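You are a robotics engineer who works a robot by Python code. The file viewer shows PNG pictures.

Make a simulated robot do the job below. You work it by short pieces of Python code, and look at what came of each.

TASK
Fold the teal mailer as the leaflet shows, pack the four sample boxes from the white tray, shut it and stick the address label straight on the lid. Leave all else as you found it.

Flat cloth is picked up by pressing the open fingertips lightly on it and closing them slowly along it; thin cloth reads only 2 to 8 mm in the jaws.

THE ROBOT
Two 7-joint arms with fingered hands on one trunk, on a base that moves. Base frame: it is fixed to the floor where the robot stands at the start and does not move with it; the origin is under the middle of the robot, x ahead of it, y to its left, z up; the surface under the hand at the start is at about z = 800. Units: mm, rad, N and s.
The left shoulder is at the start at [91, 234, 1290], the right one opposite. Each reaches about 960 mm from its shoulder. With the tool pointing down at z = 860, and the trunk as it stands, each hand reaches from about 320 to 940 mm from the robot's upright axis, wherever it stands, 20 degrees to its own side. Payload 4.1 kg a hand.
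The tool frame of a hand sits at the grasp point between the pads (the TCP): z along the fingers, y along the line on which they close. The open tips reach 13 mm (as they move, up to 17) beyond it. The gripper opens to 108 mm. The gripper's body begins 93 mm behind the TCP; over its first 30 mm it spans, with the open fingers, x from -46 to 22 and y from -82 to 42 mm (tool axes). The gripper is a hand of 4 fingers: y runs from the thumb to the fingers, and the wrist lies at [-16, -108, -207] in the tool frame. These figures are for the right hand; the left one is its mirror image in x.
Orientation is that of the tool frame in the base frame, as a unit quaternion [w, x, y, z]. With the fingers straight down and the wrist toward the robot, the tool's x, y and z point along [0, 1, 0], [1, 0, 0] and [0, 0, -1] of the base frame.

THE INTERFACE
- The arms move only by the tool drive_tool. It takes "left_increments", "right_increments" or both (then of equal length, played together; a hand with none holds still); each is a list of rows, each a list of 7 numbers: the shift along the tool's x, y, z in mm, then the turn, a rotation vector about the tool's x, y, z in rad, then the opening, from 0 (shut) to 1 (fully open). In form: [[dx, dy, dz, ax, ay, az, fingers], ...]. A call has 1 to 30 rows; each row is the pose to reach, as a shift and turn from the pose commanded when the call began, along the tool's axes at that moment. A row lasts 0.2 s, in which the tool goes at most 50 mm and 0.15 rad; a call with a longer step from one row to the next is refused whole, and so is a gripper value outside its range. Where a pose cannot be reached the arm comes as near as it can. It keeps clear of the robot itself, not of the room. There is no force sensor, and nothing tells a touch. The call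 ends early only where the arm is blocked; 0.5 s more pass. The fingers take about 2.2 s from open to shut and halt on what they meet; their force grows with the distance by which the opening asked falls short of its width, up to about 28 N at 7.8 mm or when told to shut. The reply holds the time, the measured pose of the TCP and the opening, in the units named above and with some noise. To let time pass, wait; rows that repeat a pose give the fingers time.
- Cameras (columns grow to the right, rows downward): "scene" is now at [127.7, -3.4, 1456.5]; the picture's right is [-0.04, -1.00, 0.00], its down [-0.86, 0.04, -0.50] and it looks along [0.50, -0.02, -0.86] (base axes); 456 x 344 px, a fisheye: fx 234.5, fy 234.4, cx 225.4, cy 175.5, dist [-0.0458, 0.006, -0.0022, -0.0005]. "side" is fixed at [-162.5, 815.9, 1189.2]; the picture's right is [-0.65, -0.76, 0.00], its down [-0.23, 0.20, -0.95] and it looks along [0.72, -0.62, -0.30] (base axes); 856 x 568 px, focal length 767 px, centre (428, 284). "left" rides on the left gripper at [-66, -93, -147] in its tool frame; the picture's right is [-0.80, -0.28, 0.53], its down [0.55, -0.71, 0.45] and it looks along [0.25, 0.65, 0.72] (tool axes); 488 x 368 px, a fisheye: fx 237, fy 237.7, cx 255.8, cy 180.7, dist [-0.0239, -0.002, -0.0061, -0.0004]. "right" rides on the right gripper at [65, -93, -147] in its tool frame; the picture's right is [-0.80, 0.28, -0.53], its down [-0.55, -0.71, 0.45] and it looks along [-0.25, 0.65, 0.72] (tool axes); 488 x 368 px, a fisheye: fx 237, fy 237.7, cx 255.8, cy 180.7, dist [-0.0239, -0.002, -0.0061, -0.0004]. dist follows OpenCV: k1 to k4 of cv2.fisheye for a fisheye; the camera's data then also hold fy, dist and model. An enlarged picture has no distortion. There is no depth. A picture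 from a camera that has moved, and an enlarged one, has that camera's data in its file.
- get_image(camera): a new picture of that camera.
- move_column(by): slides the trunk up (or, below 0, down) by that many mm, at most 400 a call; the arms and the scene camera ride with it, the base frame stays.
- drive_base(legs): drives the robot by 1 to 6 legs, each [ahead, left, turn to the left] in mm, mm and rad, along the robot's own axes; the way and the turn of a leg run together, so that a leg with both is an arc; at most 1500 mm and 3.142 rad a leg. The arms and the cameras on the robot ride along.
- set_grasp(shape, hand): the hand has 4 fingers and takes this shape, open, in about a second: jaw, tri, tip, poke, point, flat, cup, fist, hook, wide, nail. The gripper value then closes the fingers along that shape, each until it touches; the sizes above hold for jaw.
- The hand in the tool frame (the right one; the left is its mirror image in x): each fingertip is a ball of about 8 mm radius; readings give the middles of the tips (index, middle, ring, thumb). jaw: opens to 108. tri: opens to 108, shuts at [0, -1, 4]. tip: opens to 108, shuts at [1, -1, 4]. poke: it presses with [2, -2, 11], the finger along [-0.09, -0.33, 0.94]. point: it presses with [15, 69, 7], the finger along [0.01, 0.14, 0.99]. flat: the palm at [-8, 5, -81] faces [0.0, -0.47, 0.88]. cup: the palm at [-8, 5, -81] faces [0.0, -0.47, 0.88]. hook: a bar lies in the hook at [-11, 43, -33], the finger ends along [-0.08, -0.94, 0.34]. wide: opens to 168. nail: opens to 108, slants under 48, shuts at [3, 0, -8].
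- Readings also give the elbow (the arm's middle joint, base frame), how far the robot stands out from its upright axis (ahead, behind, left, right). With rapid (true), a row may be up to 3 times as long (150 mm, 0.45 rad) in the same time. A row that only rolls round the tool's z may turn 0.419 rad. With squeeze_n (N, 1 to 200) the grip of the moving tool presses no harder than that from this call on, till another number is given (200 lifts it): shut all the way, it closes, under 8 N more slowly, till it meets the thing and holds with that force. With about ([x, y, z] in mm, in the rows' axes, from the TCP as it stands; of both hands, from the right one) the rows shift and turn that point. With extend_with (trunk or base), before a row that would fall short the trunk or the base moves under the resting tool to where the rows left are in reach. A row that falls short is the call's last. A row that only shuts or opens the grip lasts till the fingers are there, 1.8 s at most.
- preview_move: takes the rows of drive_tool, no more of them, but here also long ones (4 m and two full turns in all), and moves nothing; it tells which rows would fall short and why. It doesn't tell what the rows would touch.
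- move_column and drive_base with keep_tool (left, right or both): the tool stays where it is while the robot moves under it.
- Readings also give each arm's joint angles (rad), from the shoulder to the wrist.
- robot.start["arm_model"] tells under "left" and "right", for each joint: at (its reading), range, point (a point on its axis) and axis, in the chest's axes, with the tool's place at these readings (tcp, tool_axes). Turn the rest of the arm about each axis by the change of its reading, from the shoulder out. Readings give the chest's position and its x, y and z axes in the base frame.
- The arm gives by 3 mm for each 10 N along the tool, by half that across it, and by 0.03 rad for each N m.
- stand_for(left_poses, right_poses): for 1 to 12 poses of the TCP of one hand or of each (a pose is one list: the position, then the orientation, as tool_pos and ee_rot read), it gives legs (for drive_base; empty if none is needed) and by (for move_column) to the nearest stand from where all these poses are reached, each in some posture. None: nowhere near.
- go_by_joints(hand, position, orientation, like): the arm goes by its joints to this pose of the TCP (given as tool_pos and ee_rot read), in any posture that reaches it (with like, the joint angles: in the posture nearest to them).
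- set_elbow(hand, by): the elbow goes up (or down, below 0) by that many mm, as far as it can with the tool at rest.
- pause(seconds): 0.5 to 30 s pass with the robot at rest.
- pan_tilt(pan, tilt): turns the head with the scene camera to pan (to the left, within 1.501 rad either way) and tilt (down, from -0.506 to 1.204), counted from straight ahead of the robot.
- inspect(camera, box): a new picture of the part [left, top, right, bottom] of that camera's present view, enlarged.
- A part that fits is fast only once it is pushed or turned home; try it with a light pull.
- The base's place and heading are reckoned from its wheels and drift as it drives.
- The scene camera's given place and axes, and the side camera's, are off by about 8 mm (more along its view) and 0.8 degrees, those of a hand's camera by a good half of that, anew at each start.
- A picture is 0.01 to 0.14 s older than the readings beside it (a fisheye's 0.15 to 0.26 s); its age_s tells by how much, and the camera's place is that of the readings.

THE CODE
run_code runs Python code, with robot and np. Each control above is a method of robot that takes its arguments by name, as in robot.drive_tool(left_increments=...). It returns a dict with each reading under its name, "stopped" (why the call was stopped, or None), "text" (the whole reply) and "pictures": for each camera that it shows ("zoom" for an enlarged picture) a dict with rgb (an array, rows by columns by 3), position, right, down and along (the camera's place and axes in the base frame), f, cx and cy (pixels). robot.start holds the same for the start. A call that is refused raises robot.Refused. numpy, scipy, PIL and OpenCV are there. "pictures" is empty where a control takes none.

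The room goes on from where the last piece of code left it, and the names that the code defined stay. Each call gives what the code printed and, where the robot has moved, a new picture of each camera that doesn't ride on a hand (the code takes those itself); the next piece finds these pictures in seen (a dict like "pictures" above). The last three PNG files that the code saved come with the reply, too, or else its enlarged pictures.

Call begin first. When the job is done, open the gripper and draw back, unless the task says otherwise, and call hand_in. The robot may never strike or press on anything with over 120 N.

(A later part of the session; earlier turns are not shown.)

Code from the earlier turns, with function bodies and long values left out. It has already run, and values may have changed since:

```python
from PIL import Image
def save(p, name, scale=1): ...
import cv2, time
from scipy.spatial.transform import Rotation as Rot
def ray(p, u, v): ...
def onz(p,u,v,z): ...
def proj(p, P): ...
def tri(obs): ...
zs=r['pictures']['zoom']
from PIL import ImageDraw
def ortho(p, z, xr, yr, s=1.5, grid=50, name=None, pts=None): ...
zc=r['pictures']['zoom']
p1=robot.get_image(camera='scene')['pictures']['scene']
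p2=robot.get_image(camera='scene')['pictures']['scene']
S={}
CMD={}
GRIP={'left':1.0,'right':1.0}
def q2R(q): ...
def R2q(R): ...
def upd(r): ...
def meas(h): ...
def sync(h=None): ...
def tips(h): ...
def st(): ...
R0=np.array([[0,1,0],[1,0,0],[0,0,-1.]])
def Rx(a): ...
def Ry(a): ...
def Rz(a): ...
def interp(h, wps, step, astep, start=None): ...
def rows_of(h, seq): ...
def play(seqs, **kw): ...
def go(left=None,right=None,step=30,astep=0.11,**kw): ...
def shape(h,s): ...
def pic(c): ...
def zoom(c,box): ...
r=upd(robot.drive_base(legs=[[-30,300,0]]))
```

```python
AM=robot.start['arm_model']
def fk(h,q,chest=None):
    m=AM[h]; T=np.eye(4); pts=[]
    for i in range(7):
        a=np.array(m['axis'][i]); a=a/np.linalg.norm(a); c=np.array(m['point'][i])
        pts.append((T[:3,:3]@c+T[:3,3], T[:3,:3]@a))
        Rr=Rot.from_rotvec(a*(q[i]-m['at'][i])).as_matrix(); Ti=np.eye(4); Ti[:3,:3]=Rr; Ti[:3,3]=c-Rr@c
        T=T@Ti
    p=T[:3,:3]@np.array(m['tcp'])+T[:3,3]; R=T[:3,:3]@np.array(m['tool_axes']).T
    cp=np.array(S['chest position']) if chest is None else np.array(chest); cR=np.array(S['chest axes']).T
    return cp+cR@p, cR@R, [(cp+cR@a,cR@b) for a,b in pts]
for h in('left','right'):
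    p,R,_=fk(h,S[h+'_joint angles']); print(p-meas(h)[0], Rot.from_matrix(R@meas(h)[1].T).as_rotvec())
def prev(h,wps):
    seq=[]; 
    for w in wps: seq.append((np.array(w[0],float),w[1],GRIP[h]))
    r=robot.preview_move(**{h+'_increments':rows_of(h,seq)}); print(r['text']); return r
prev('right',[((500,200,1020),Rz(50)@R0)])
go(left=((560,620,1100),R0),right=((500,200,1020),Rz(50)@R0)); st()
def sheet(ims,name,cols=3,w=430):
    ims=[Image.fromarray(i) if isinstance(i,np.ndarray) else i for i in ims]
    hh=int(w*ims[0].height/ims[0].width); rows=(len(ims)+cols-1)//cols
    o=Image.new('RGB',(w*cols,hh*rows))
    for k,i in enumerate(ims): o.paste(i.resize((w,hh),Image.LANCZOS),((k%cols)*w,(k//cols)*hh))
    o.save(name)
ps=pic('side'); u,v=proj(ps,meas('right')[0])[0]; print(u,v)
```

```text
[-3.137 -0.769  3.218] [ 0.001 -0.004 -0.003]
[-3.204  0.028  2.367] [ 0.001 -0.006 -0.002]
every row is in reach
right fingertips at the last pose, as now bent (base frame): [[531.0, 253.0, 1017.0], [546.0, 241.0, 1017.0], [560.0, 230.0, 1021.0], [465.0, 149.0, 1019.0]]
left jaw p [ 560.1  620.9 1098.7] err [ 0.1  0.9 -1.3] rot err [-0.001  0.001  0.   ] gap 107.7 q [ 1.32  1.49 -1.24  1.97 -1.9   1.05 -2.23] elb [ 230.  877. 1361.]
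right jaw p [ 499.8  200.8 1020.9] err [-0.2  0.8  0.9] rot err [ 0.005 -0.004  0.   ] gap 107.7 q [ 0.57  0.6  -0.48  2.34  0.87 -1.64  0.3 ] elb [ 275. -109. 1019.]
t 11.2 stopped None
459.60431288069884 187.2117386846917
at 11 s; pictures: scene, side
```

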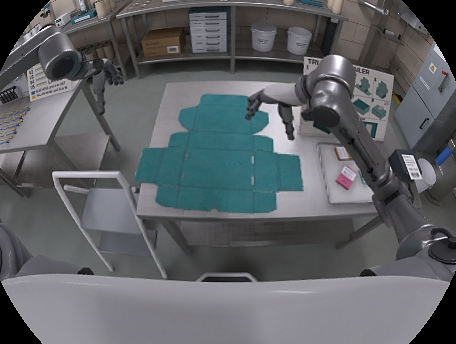

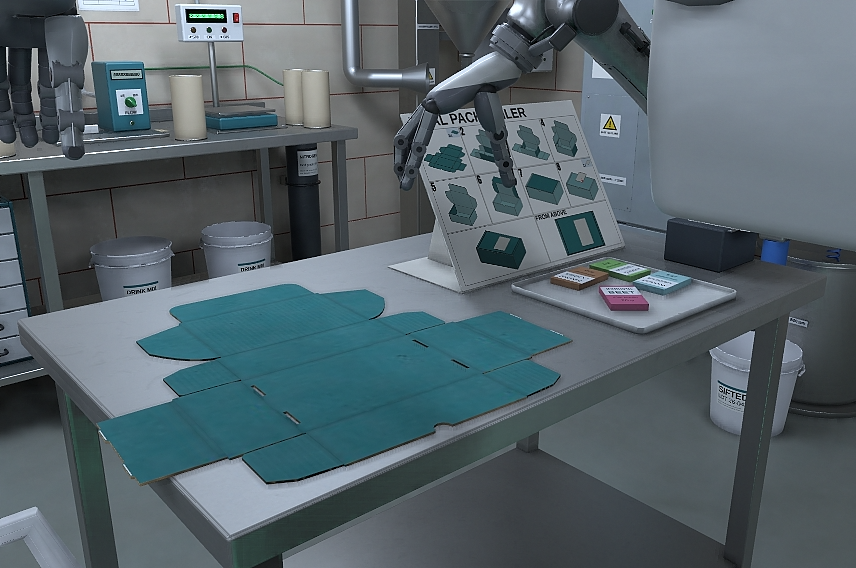

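```python
go(right=((430,330,930),Rz(50)@R0)); st()
def handpic(h='right'):
    p,R=meas(h); u,v=proj(ps,p+R@np.array([0,5,-60]))[0]
    return zoom('side',[u-170,v-113,u+170,v+113])
ims=[];SH={}
def grip(h,g,**kw):
    return play({h:[(CMD[h][0],CMD[h][1],g)]},**kw)
for s,gs in [('jaw',[1,0.3,0]),('nail',[0.5,0.25,0]),('tip',[0.3,0]),('poke',[1,0]),('point',[1,0]),('flat',[1,0]),('hook',[1,0]),('wide',[1]),('fist',[1])]:
    shape('right',s)
    for g in gs:
        if g!=1: grip('right',g); upd(robot.pause(seconds=0.6))
        z=handpic(); im=Image.fromarray(z['rgb']); ImageDraw.Draw(im).text((10,10),f'{s} {g}',fill=(255,255,0),font_size=40); ims.append(im)
        SH[(s,g)]=(S['right_fingertips'],S['right_finger_gap'],z,meas('right')); print(s,g,S['right_finger_gap'],S['right_fingertips'])
sheet(ims[:6],'a.png',3,520); sheet(ims[6:12],'b.png',3,520); sheet(ims[12:],'c.png',3,520)
```

```text
left jaw p [ 559.6  621.2 1100. ] err [-0.4  1.2  0. ] rot err [-0.003  0.003  0.   ] gap 107.7 q [ 1.32  1.49 -1.24  1.97 -1.9   1.05 -2.22] elb [ 230.  877. 1361.]
right jaw p [429.6 330.8 929.6] err [-0.4  0.8 -0.4] rot err [ 0.001 -0.003 -0.004] gap 107.7 q [ 0.48  0.35 -0.9   2.29  0.41 -1.59  0.44] elb [242. -23. 957.]
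t 12.9 stopped None
jaw 1 107.7 [[9.6, 60.7, 4.0], [-10.1, 61.9, 3.8], [-28.7, 62.4, -0.1], [-6.6, -60.7, 1.6]]
jaw 0.3 32.7 [[9.0, 24.4, 4.1], [-10.2, 23.3, 4.2], [-26.4, 23.7, 0.8], [-2.1, -23.9, 2.6]]
jaw 0 0.0 [[8.5, 6.5, 4.4], [-11.0, -2.9, -1.0], [-26.8, 4.7, 0.4], [2.7, 0.2, 0.6]]
nail 0.5 54.0 [[0.4, 35.5, -5.3], [-8.3, -3.7, -51.0], [-25.6, -8.1, -59.2], [-2.4, -34.9, -6.8]]
nail 0.25 27.0 [[2.2, 21.9, -8.0], [-9.7, -4.2, -51.0], [-27.1, -8.2, -59.8], [0.1, -21.5, -9.3]]
nail 0 0.0 [[3.9, 5.8, -8.2], [-9.2, -4.6, -58.9], [-27.9, -7.2, -68.4], [3.3, -4.2, -9.7]]
tip 0.3 33.0 [[0.0, 23.4, 4.6], [-9.1, -3.6, -50.5], [-26.6, -7.7, -60.3], [-1.7, -23.9, 3.8]]
tip 0 0.1 [[2.0, 2.6, 4.0], [-9.0, -3.3, -60.2], [-27.0, -6.2, -67.4], [0.8, -7.3, 3.2]]
poke 1 0.1 [[1.6, 6.5, 4.4], [-9.5, -3.1, -47.4], [-27.4, -7.6, -53.6], [6.4, 0.5, -42.8]]
poke 0 0.1 [[1.5, 0.9, 3.7], [-9.1, -4.4, -51.3], [-26.7, -7.3, -59.1], [5.4, -2.6, -44.5]]
point 1 0.1 [[13.8, 67.8, 1.2], [-11.1, -7.2, -59.1], [-26.7, -11.1, -62.7], [10.5, 34.5, -29.0]]
point 0 0.1 [[14.4, 67.1, 0.0], [-10.8, -7.2, -61.1], [-26.8, -11.3, -67.3], [10.5, 33.8, -28.8]]
flat 1 103.6 [[10.8, 102.7, -25.6], [-12.3, 110.8, -17.1], [-34.8, 101.3, -20.7], [13.8, 52.6, -29.0]]
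flat 0 103.6 [[12.4, 103.4, -27.2], [-12.7, 113.5, -20.8], [-35.6, 101.1, -20.6], [14.0, 54.0, -29.9]]
hook 1 40.1 [[10.4, 51.8, -13.0], [-11.1, 43.9, -9.5], [-30.9, 37.5, -13.8], [12.2, 45.2, -21.7]]
hook 0 13.2 [[8.5, 50.5, -16.8], [-10.2, -3.1, -74.1], [-29.6, -6.9, -80.9], [11.4, 44.0, -22.2]]
wide 1 156.2 [[8.4, 89.0, -18.4], [-10.4, 81.2, -13.3], [-26.6, 80.4, -14.3], [-10.1, -86.4, -11.7]]
fist 1 0.1 [[9.4, 16.0, -17.6], [-10.2, -7.3, -59.2], [-26.8, -11.4, -62.9], [9.9, 22.9, -29.3]]
at 56 s; pictures: scene, side, a.png, b.png, c.png
```

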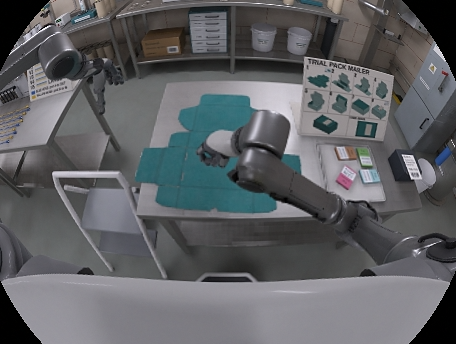

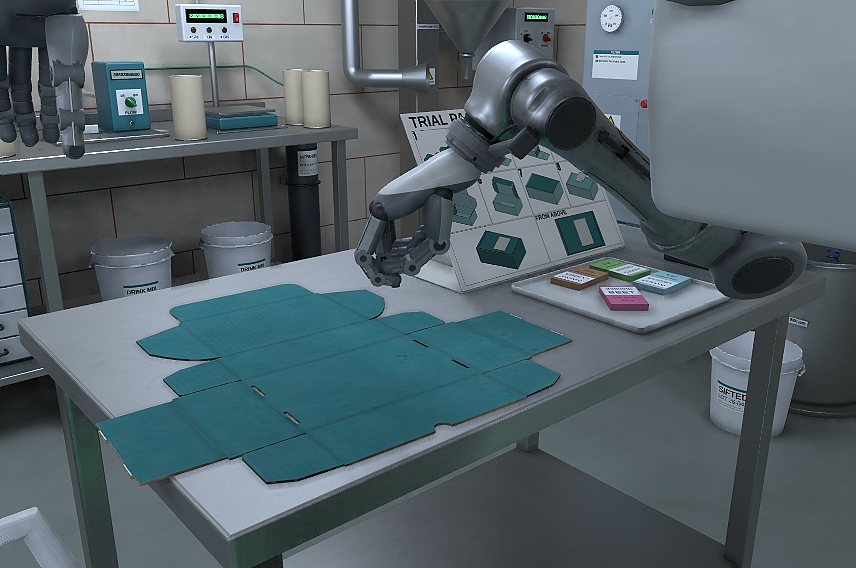

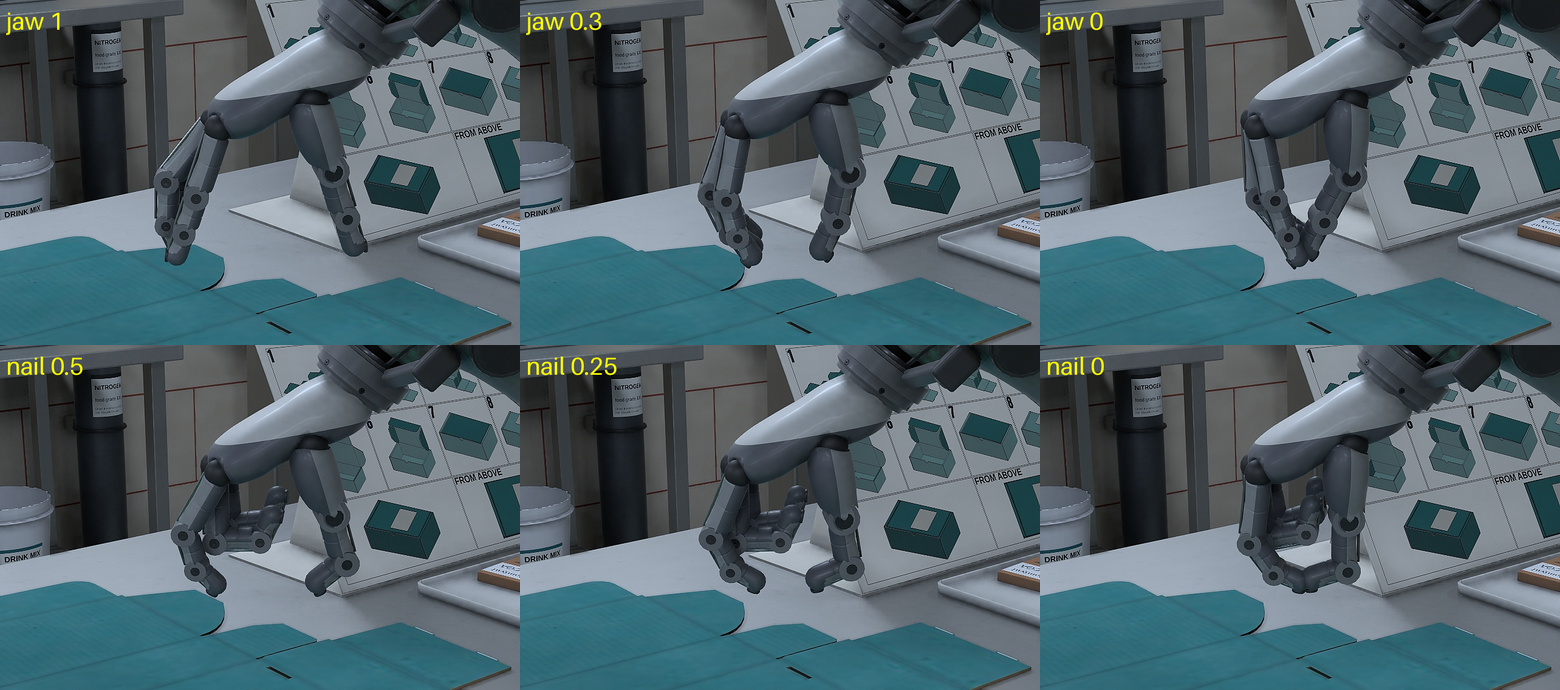

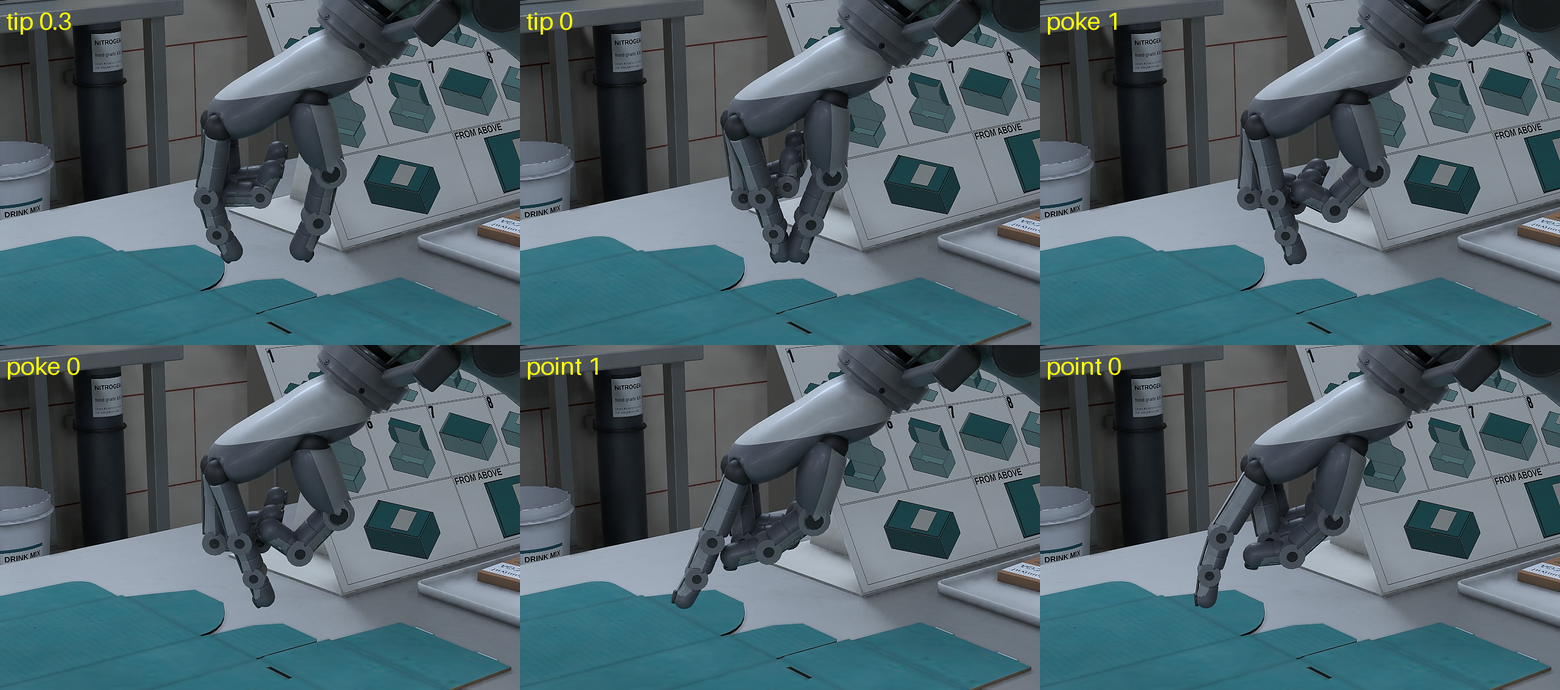

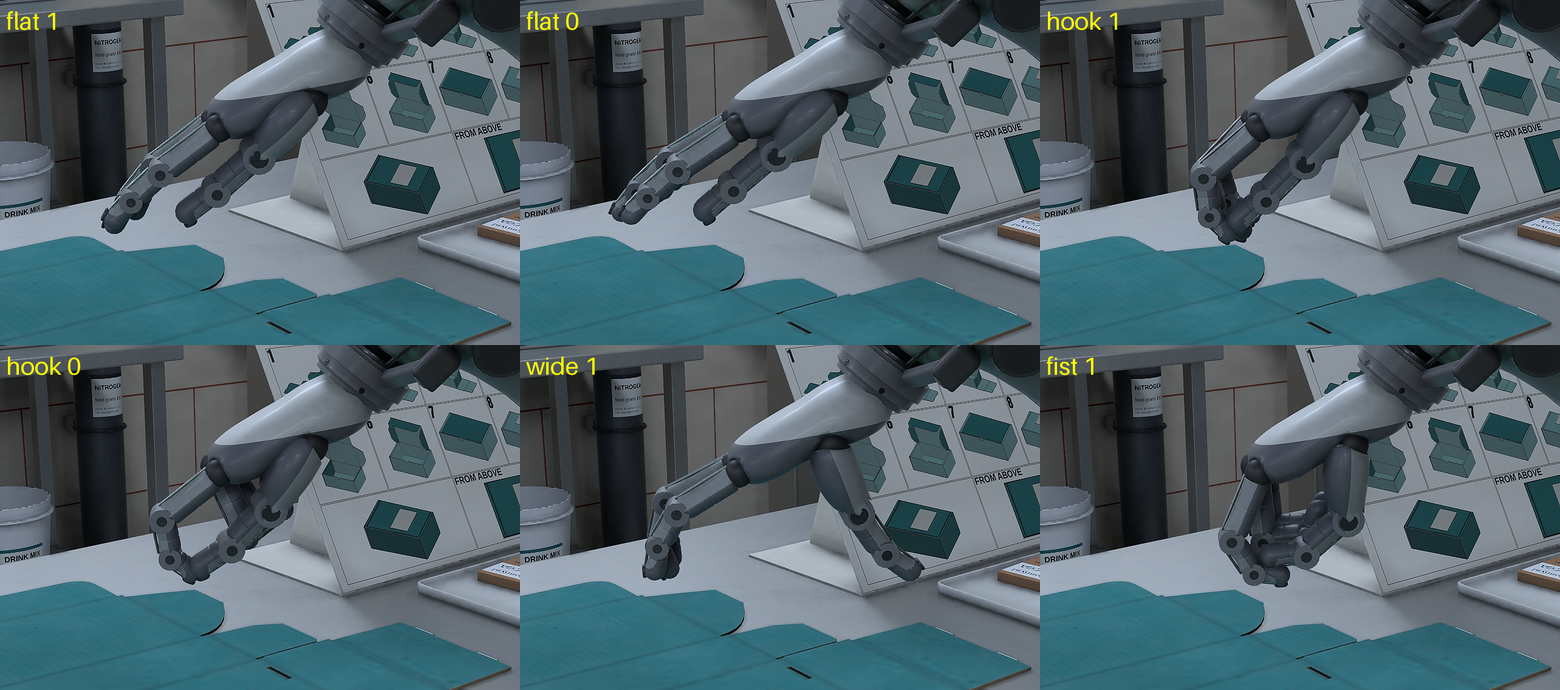

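```python
shape('right','nail'); grip('right',0.3); upd(robot.pause(seconds=0.6))
p,R=meas('right'); u,v=proj(ps,p+R@np.array([0,0,-15]))[0]
z=zoom('side',[u-72,v-48,u+72,v+48]); save(z,'b.png'); print(S['right_fingertips'])
shape('right','jaw')
go(right=[((430,330,1020),None),((480,-50,1100),R0)]); st()
def mosaic(cam, z, xr, yr, s=2.0, tile=80, base=None):
    base=base or pic(cam)
    xs = np.arange(xr[1], xr[0], -1/s); ys = np.arange(yr[1], yr[0], -1/s)
    X,Y = np.meshgrid(xs,ys,indexing='ij'); P=np.stack([X.ravel(),Y.ravel(),np.full(X.size,z)],1)
    uv=proj(base,P); H,W=base['rgb'].shape[:2]
    u0,v0=np.maximum(uv.min(0),0); u1,v1=np.minimum(uv.max(0),[W,H])
    out=np.zeros(X.shape+(3,),np.uint8); best=np.full(X.shape,-1e9); T=[]
    for a in np.arange(u0,u1,tile*0.8):
        for b in np.arange(v0,v1,tile*0.8):
            aa=min(a,W-tile); bb=min(b,H-tile)
            zp=zoom(cam,[aa,bb,aa+tile,bb+tile]); T.append(zp)
            w=proj(zp,P).astype(np.float32); hh,ww=zp['rgb'].shape[:2]
            m=np.minimum(np.minimum(w[:,0],ww-w[:,0]),np.minimum(w[:,1],hh-w[:,1])).reshape(X.shape)
            im=cv2.remap(zp['rgb'],w[:,0].reshape(X.shape),w[:,1].reshape(X.shape),cv2.INTER_LINEAR)
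            k=(m>best)&(m>0); out[k]=im[k]; best[k]=m[k]
    return out,T
def grid(im,xr,yr,s,g=50):
    im=Image.fromarray(im) if isinstance(im,np.ndarray) else im; d=ImageDraw.Draw(im,'RGBA')
    for x in range(int(np.ceil(xr[0]/g))*g,int(xr[1])+1,g):
        v=(xr[1]-x)*s; d.line([(0,v),(im.width,v)],fill=(255,255,0,50)); d.text((2,v-10),str(x),fill=(255,255,0,255))
    for y in range(int(np.ceil(yr[0]/g))*g,int(yr[1])+1,g):
        u=(yr[1]-y)*s; d.line([(u,0),(u,im.height)],fill=(255,255,0,50)); d.text((u+2,2),str(y),fill=(255,255,0,255))
    return im
t=time.time()
mo,T0=mosaic('scene',803,(320,910),(20,640),2.0); print(time.time()-t,len(T0))
grid(mo,(320,910),(20,640),2.0).save('a.png')
```

```text
[[0.6, 24.3, -7.5], [-10.3, -3.5, -50.7], [-27.3, -6.8, -59.9], [-1.1, -24.4, -8.4]]
left jaw p [ 560.1  620.7 1100. ] err [0.1 0.7 0. ] rot err [-0.001  0.001  0.   ] gap 107.7 q [ 1.32  1.49 -1.24  1.97 -1.9   1.05 -2.23] elb [ 228.  882. 1359.]
right jaw p [ 455.8  149.2 1058.9] err [-24.2 199.2 -41.1] rot err [ 0.004 -0.007  0.455] gap 104.2 q [ 2.11  1.18 -2.55  2.52  0.23 -0.65  1.97] elb [ 292. -163. 1492.]
t 65.0 stopped None
29.7142174243927 12
at 65 s; pictures: scene, side, b.png, a.png
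```

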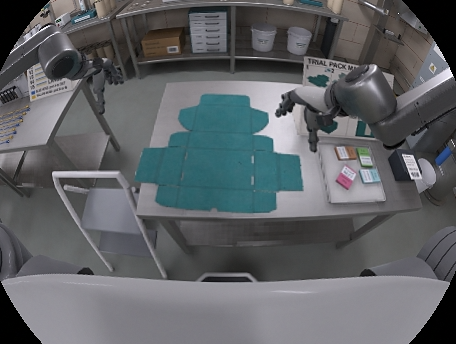

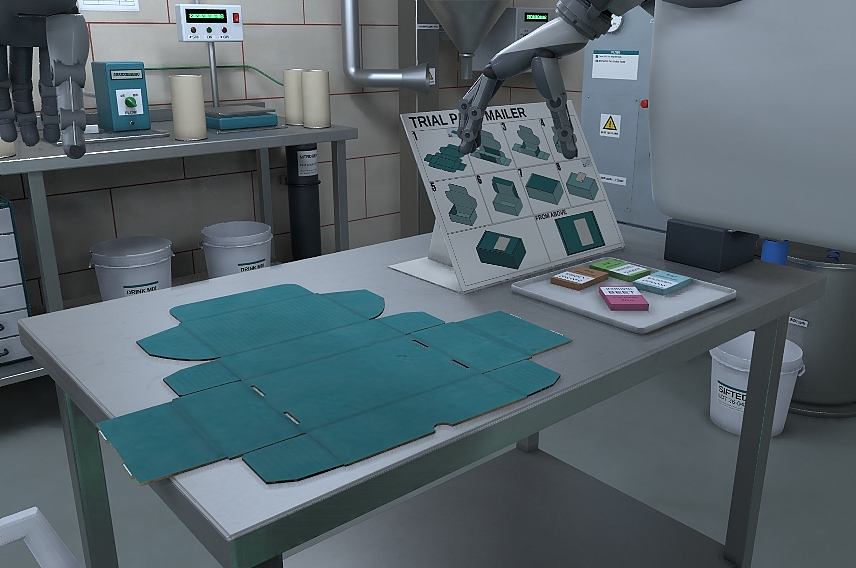

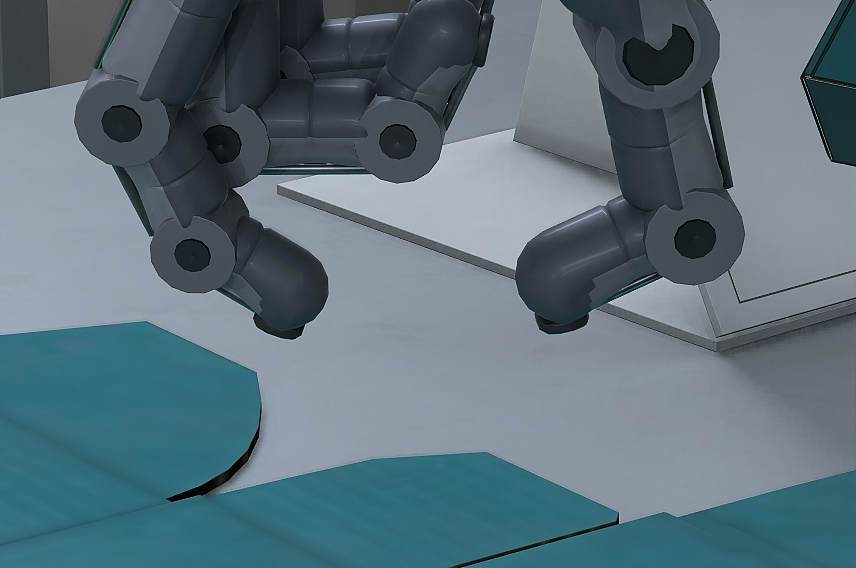

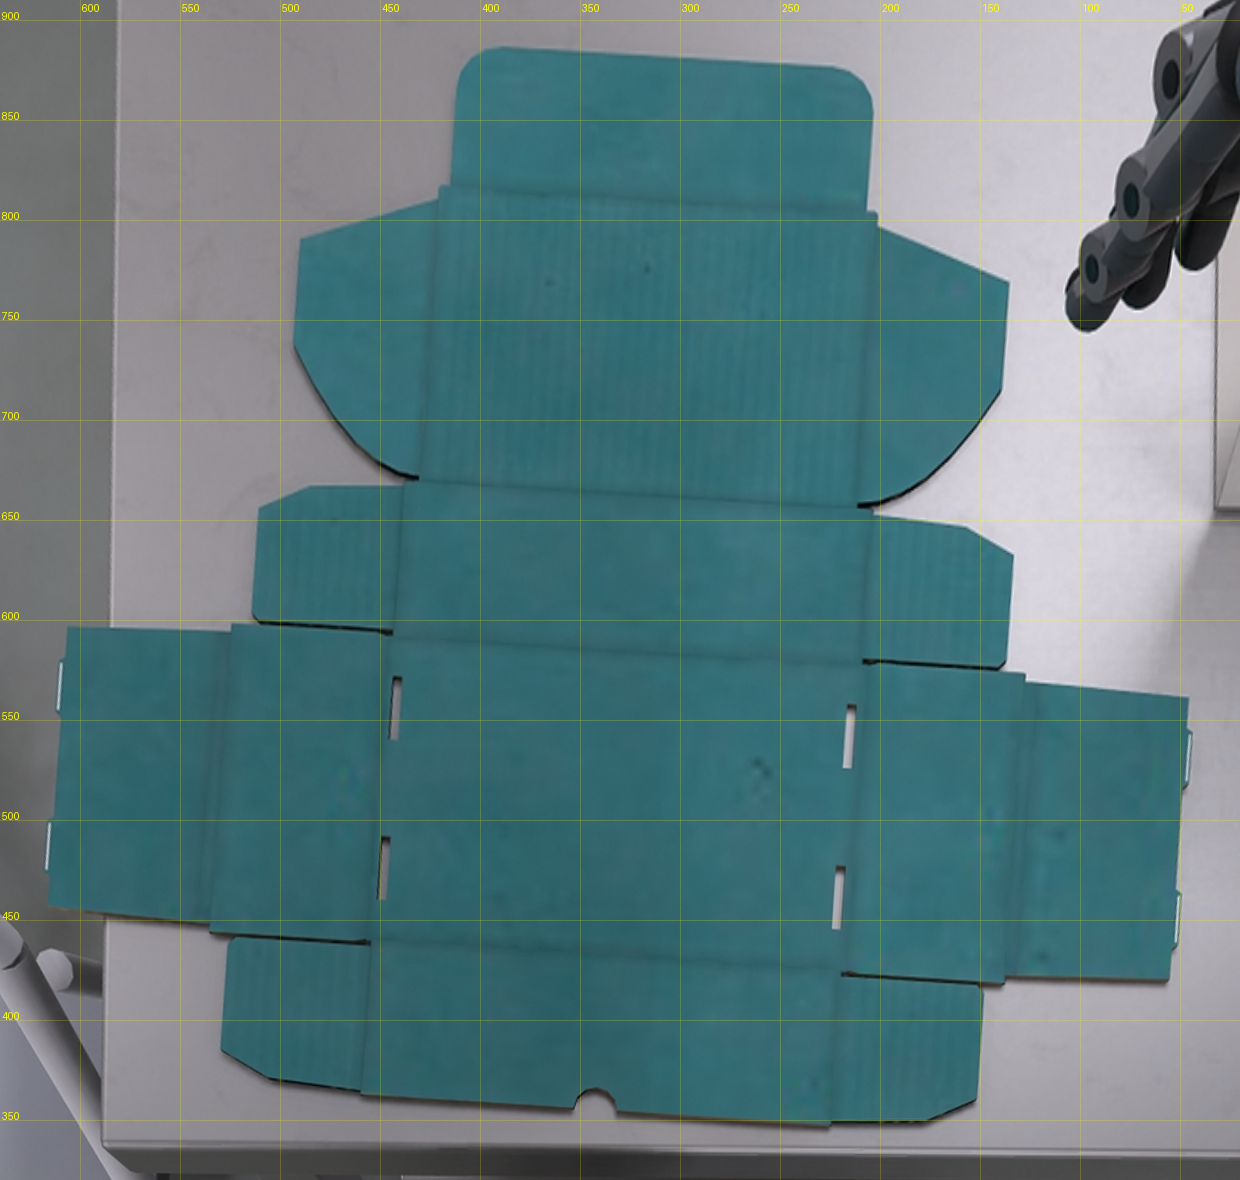

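```python
LAST={}
def play(seqs, tol=25, **kw):
    n=max(len(s) for s in seqs.values())
    seqs={h:s+[s[-1]]*(n-len(s)) for h,s in seqs.items()}
    i=0
    while i<n:
        j=min(n,i+30)
        for h,s in seqs.items():
            acc=0;Rp=CMD[h][1]
            for k in range(i,j):
                acc+=np.linalg.norm(Rot.from_matrix(Rp.T@s[k][1]).as_rotvec()); Rp=s[k][1]
                if acc>2.8: j=k; break
        args={h+'_increments':rows_of(h,s[i:j]) for h,s in seqs.items()}
        r=upd(robot.drive_tool(**args,**kw)); LAST['r']=r
        for h,s in seqs.items():
            CMD[h]=(s[j-1][0].copy(),s[j-1][1].copy()); GRIP[h]=s[j-1][2]
        extra=[l for l in r['text'].split('\n') if not any(l.startswith(k) for k in list(r.keys()))]
        if extra: print('MSG',extra)
        bad=[h for h in seqs if np.linalg.norm(meas(h)[0]-CMD[h][0])>tol or np.linalg.norm(Rot.from_matrix(meas(h)[1]@CMD[h][1].T).as_rotvec())>0.15]
        if r['stopped'] or bad or any('short' in l for l in extra):
            print('STOPPED:',r['stopped'],bad); st()
            for h in seqs: sync(h)
            raise RuntimeError('move ended early')
        i=j
    return True
sync()
r=upd(robot.move_column(by=100)); sync(); st()
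VIEWS=[]
def look(h,cam_pos,target,roll=0):
    # tool pose that puts the hand camera at cam_pos looking at target, near R0 in twist
    sx=1 if h=='right' else -1
    c=np.array([65*sx,-93,-147.]); a=np.array([-0.25*sx,0.65,0.72]); a/=np.linalg.norm(a)
    d=np.array(target,float)-np.array(cam_pos,float); d/=np.linalg.norm(d)
    Rb=Rz(roll)@R0; a0=Rb@a; ax=np.cross(a0,d); an=np.arctan2(np.linalg.norm(ax),a0@d)
    R=Rot.from_rotvec(ax/np.linalg.norm(ax)*an).as_matrix()@Rb
    return np.array(cam_pos)-R@c, R
posesR=[((520,150,1000),Rz(0)@R0),((560,170,980),Ry(25)@R0),((600,150,950),Rz(45)@Ry(20)@R0),((650,200,930),Rz(80)@Ry(20)@R0),((480,250,930),Rz(20)@R0),((520,230,960),Rx(20)@Ry(15)@R0),((560,300,900),Rz(-25)@Ry(15)@R0)]
for p,R in posesR:
    go(right=(p,R)); upd(robot.pause(seconds=0.5)); VIEWS.append(('right',pic('right')))
st()
sheet([v[1]['rgb'] for v in VIEWS],'a.png',3,488)
```

```text
left jaw p [ 560.   619.6 1198.8] err [0. 0. 0.] rot err [0. 0. 0.] gap 107.7 q [ 1.33  1.49 -1.25  1.97 -1.9   1.05 -2.22] elb [ 230.  882. 1458.]
right jaw p [ 456.5  148.6 1159.1] err [0. 0. 0.] rot err [0. 0. 0.] gap 104.2 q [ 2.12  1.18 -2.57  2.52  0.21 -0.64  1.99] elb [ 292. -160. 1597.]
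t 66.8 stopped None
left jaw p [ 560.4  621.1 1198.4] err [ 0.4  1.5 -0.4] rot err [-0.001 -0.001 -0.003] gap 107.7 q [ 1.34  1.5  -1.25  1.97 -1.89  1.05 -2.23] elb [ 227.  881. 1459.]
right jaw p [559.1 300.3 899.5] err [-0.9  0.3 -0.5] rot err [-0.003  0.001 -0.003] gap 104.2 q [ 1.1   0.46 -1.56  1.69  0.75 -1.43  2.05] elb [ 400.   -7. 1221.]
t 84.8 stopped None
at 85 s; pictures: scene, side, a.png
```

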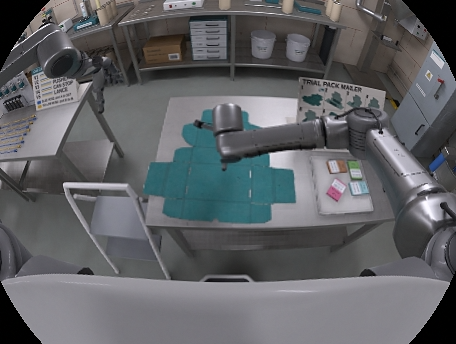

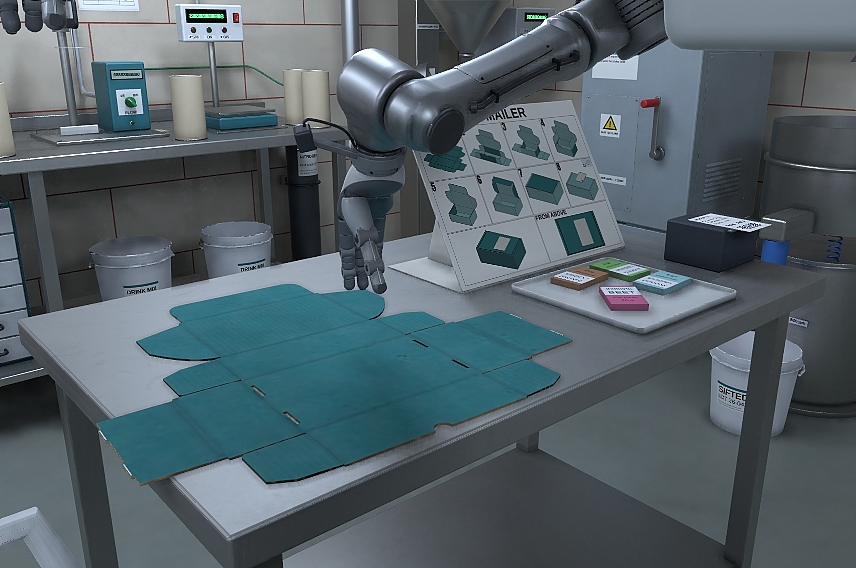

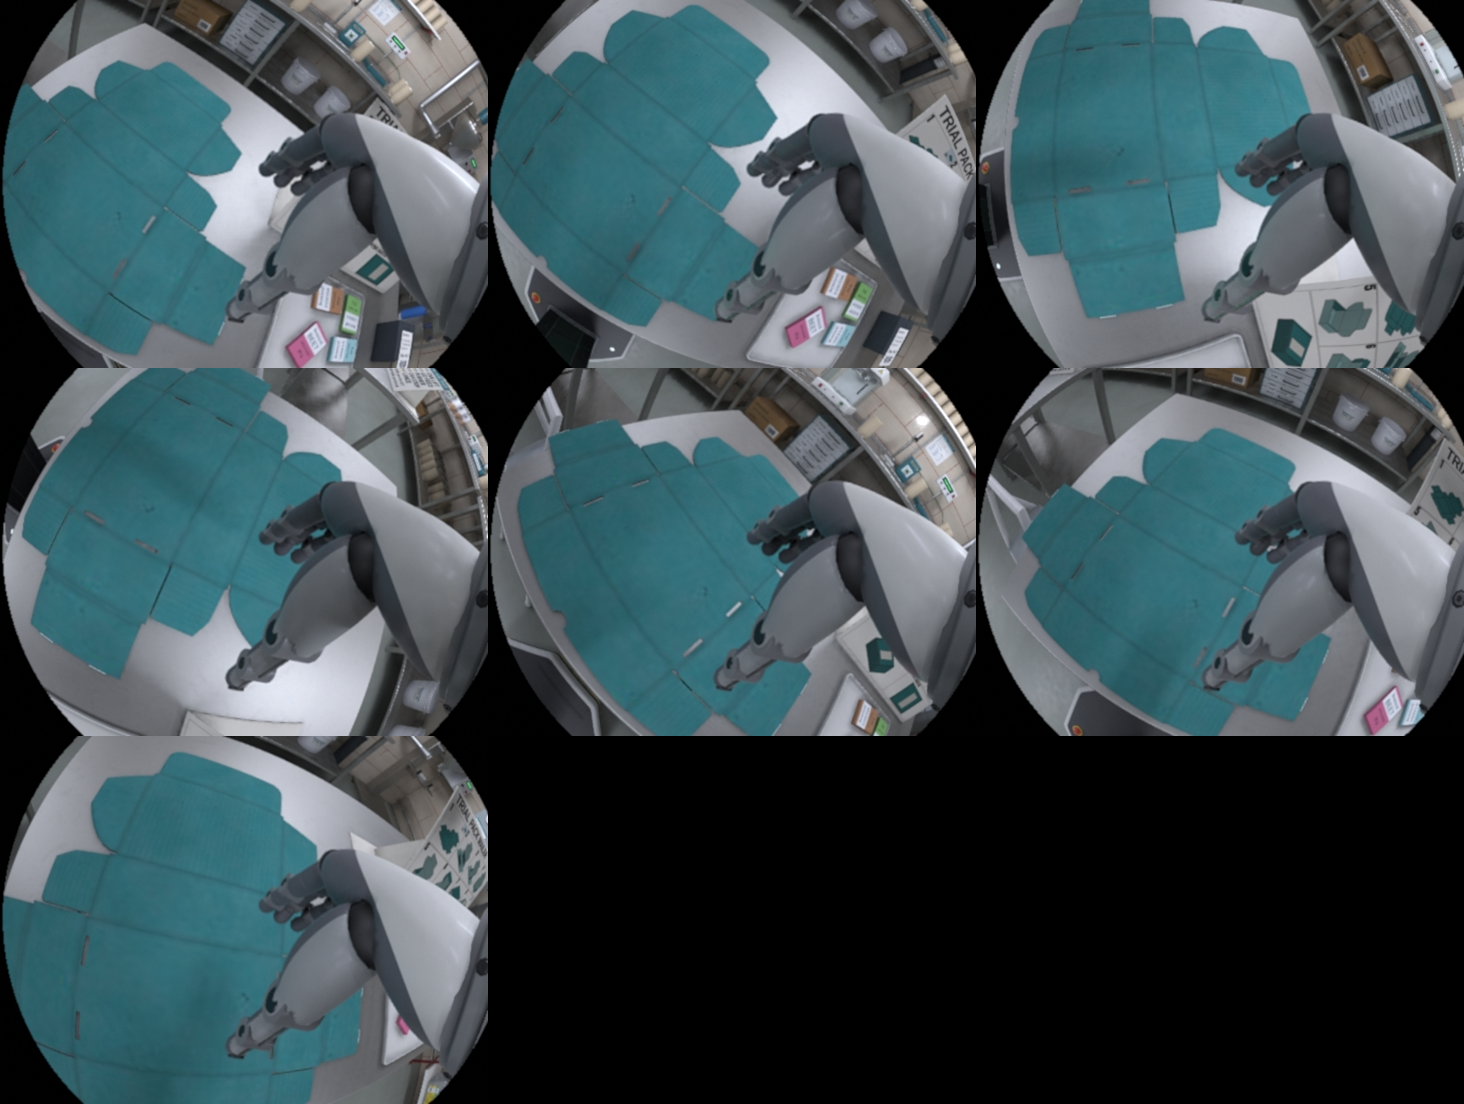

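```python
PARK={'right':(np.array([540,20,1010.]),Rz(15)@R0),'left':(np.array([540,640,1010.]),Rz(-15)@R0)}
go(right=PARK['right'])
Mi=np.diag([1,-1,1.]); Mt=np.diag([-1,1,1.])
for p,R in posesR:
    go(left=((p[0],660-p[1],p[2]),Mi@R@Mt)); upd(robot.pause(seconds=0.5)); VIEWS.append(('left',pic('left')))
go(left=PARK['left']); st()
for pan,tilt in[(0.4,0.9),(-0.4,0.9),(0,0.7),(0,1.2),(0,1.04)]:
    upd(robot.pan_tilt(pan=pan,tilt=tilt)); upd(robot.pause(seconds=0.5)); b=pic('scene')
    uv=proj(b,[[340,620,803],[340,40,803],[890,620,803],[890,40,803]])
    VIEWS.append(('scene',zoom('scene',list(uv.min(0))+list(uv.max(0)))))
VIEWS.append(('side',zoom('side',[80,250,600,510])))
sheet([v[1]['rgb'] for v in VIEWS[7:]],'a.png',4,400)
```

```text
STOPPED: None ['left']
left jaw p [590.6 507.3 957.1] err [-9.4 -2.7  7.1] rot err [0.01  0.011 0.169] gap 107.6 q [ 1.26  0.91 -1.6   1.4  -1.61  0.83 -3.  ] elb [ 376.  755. 1342.]
right jaw p [ 537.8   18.6 1009.4] err [-2.2 -1.4 -0.6] rot err [-0.     0.003 -0.005] gap 104.2 q [ 1.05  1.36 -1.66  2.17  0.38 -0.73  1.42] elb [ 245. -265. 1371.]
t 95.0 stopped None
Traceback (most recent call last):
  File "code12", line 6, in <module>
    go(left=((p[0],660-p[1],p[2]),Mi@R@Mt)); upd(robot.pause(seconds=0.5)); VIEWS.append(('left',pic('left')))
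    ~~^^^^^^^^^^^^^^^^^^^^^^^^^^^^^^^^^^^^^
  File "code7", line 68, in go
    return play(seqs,**kw)
  File "code11", line 24, in play
    raise RuntimeError('move ended early')
RuntimeError: move ended early
at 95 s; pictures: scene, side
```

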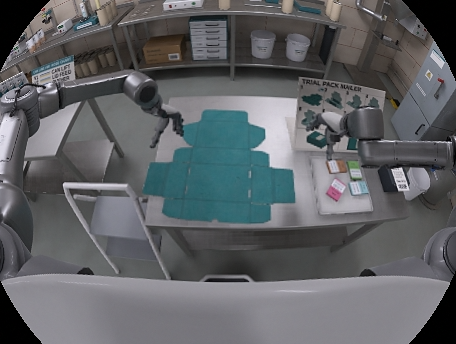

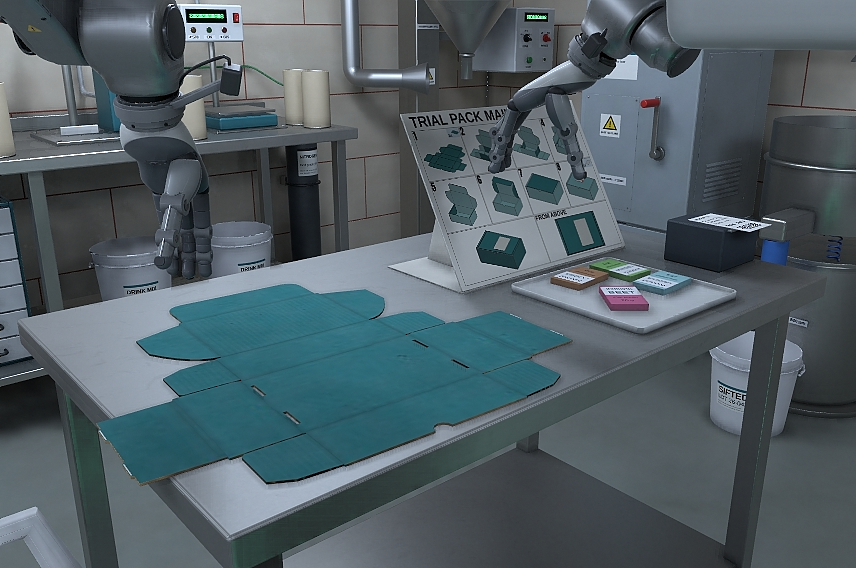

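```python
print(LAST['r']['text']); print([k for k in LAST['r'].keys()])
go(left=((600,560,1080),Rz(-15)@R0))
def gj(h,p,R,like=None):
    kw={} if like is None else {'like':[float(x) for x in like]}
    r=upd(robot.go_by_joints(hand=h,position=[float(x) for x in p],orientation=R2q(R),**kw)); LAST['r']=r; sync(h)
    if r['stopped']: print(r['stopped'])
    return r
r=gj('left',(600,560,1080),Rz(-15)@R0,like=[1.2,1.0,-1.4,1.8,0.9,-1.1,1.2]); st()
```

```text
clock: 95.0
left_tool_pos: [590.6, 507.3, 957.1]
left_ee_rot: [-0.161, 0.874, 0.452, -0.083]
left_finger_gap: 107.6
left_shape: jaw
left_fingertips: [[-8.9, 60.8, 4.8], [9.7, 62.0, 4.5], [27.4, 62.0, 0.2], [7.4, -61.2, 2.3]]
left_joint angles: [1.257, 0.913, -1.6, 1.395, -1.613, 0.827, -2.997]
left_elbow: [376.3, 755.4, 1342.0]
left hand out of reach, approached as far as the arm can: row 7 (row 7: joint 7 at its end (1 is at the shoulder); short by 5.0 mm and 0.07 rad)
right_tool_pos: [537.8, 18.6, 1009.4]
right_ee_rot: [-0.001, 0.611, 0.792, -0.001]
right_finger_gap: 104.2
right_shape: jaw
right_fingertips: [[8.0, 61.4, 4.0], [-9.2, 60.7, 4.2], [-27.4, 61.6, 1.1], [-7.5, -60.8, 1.8]]
right_joint angles: [1.051, 1.356, -1.662, 2.171, 0.379, -0.73, 1.419]
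right_elbow: [244.6, -264.8, 1371.1]
left joints allow a turn about the tool's z of: [0.0, -2.793]
trunk travel left (down, up): [-875.0, 65.0]
robot x, y, heading: [-29.4, 312.1, 0.001]
stands out: [711.0, 289.0, 533.0, 654.0]
chest position: [-23.2, 307.7, 1366.8]
chest axes: [[1.0, -0.0027, -0.0042], [0.0027, 1.0, 0.0003], [0.0042, -0.0003, 1.0]]
head pan, tilt: [0.0, 1.04]
['stopped', 'text', 'clock', 'left_tool_pos', 'left_ee_rot', 'left_finger_gap', 'left_shape', 'left_fingertips', 'left_joint angles', 'left_elbow', 'left hand out of reach, approached as far as the arm can', 'right_tool_pos', 'right_ee_rot', 'right_finger_gap', 'right_shape', 'right_fingertips', 'right_joint angles', 'right_elbow', "left joints allow a turn about the tool's z of", 'trunk travel left (down, up)', 'robot x, y, heading', 'stands out', 'chest position', 'chest axes', 'head pan, tilt', 'pictures']
left jaw p [ 599.6  561.3 1079.1] err [0. 0. 0.] rot err [0. 0. 0.] gap 107.6 q [ 0.91  1.21 -1.16  2.12  0.74 -1.    1.06] elb [ 268.  862. 1322.]
right jaw p [ 537.8   18.6 1009.5] err [-2.2 -1.4 -0.5] rot err [-0.     0.003 -0.005] gap 104.2 q [ 1.05  1.35 -1.66  2.17  0.38 -0.73  1.42] elb [ 245. -265. 1371.]
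t 100.4 stopped None
at 100 s; pictures: scene, side
```

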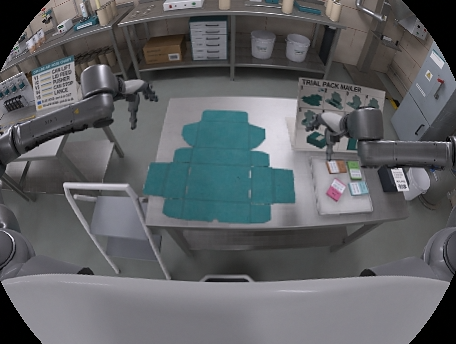

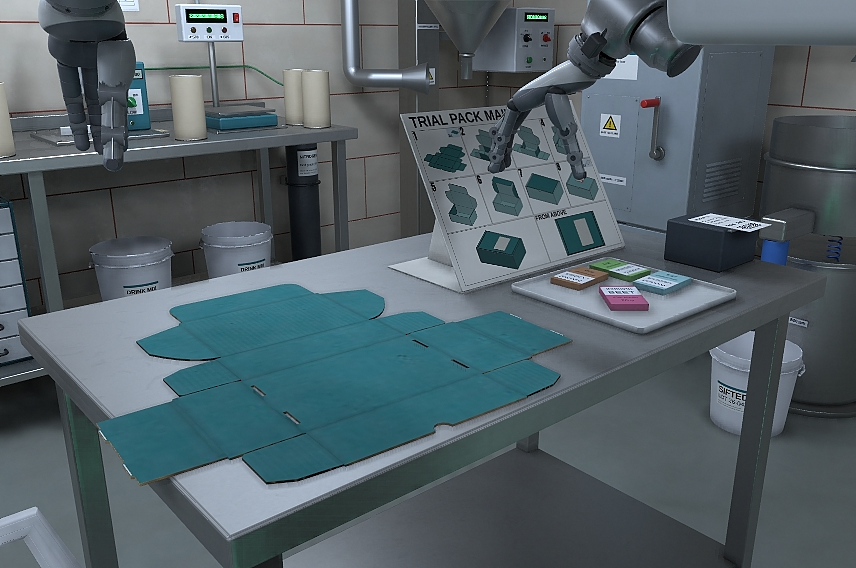

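```python
BASEKEYS=set(robot.start.keys())
def play(seqs, tol=25, **kw):
    n=max(len(s) for s in seqs.values())
    seqs={h:s+[s[-1]]*(n-len(s)) for h,s in seqs.items()}
    i=0
    while i<n:
        j=min(n,i+30)
        for h,s in seqs.items():
            acc=0;Rp=CMD[h][1]
            for k in range(i,j):
                acc+=np.linalg.norm(Rot.from_matrix(Rp.T@s[k][1]).as_rotvec()); Rp=s[k][1]
                if acc>2.8: j=k; break
        args={h+'_increments':rows_of(h,s[i:j]) for h,s in seqs.items()}
        r=robot.drive_tool(**args,**kw); LAST['r']=r
        extra={k:v for k,v in r.items() if k not in BASEKEYS}
        upd({k:v for k,v in r.items() if k in BASEKEYS})
        for h,s in seqs.items():
            CMD[h]=(s[j-1][0].copy(),s[j-1][1].copy()); GRIP[h]=s[j-1][2]
        if extra: print('MSG',extra)
        bad=[h for h in seqs if np.linalg.norm(meas(h)[0]-CMD[h][0])>tol or np.linalg.norm(Rot.from_matrix(meas(h)[1]@CMD[h][1].T).as_rotvec())>0.15]
        if r['stopped'] or bad or any('out of reach' in k for k in extra):
            print('STOPPED:',r['stopped'],bad); st()
            for h in seqs: sync(h)
            raise RuntimeError('move ended early')
        i=j
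    return True
for p,R in posesR[2:]:
    go(left=((p[0],660-p[1],p[2]),Mi@R@Mt)); upd(robot.pause(seconds=0.5)); VIEWS.append(('left',pic('left')))
go(left=PARK['left']); st()
for pan,tilt in[(0.4,0.9),(-0.4,0.9),(0,0.7),(0,1.2),(0,1.04)]:
    upd(robot.pan_tilt(pan=pan,tilt=tilt)); upd(robot.pause(seconds=0.5)); b=pic('scene')
    uv=proj(b,[[340,620,803],[340,40,803],[890,620,803],[890,40,803]])
    VIEWS.append(('scene',zoom('scene',list(uv.min(0))+list(uv.max(0)))))
VIEWS.append(('side',zoom('side',[80,250,600,510])))
sheet([v[1]['rgb'] for v in VIEWS[7:]],'a.png',4,400)
```

```text
MSG {"left joints allow a turn about the tool's z of": [1.745, -3.142]}
MSG {"left joints allow a turn about the tool's z of": [0.873, -3.142]}
MSG {"left joints allow a turn about the tool's z of": [1.222, -1.047]}
MSG {"left joints allow a turn about the tool's z of": [3.84, -1.92]}
MSG {"left joints allow a turn about the tool's z of": [2.967, -1.571]}
MSG {"left joints allow a turn about the tool's z of": [0.524, -2.094]}
left jaw p [ 539.5  638.8 1010.4] err [-0.5 -1.2  0.4] rot err [ 0.01  -0.003  0.001] gap 107.6 q [ 0.57  1.34 -1.04  2.16  0.58 -0.84  1.01] elb [ 186.  896. 1295.]
right jaw p [ 537.5   20.4 1009.6] err [-2.5  0.4 -0.4] rot err [-0.001  0.006 -0.005] gap 104.2 q [ 1.05  1.35 -1.66  2.17  0.38 -0.73  1.42] elb [ 246. -262. 1368.]
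t 115.0 stopped None
at 124 s; pictures: scene, side, a.png
```

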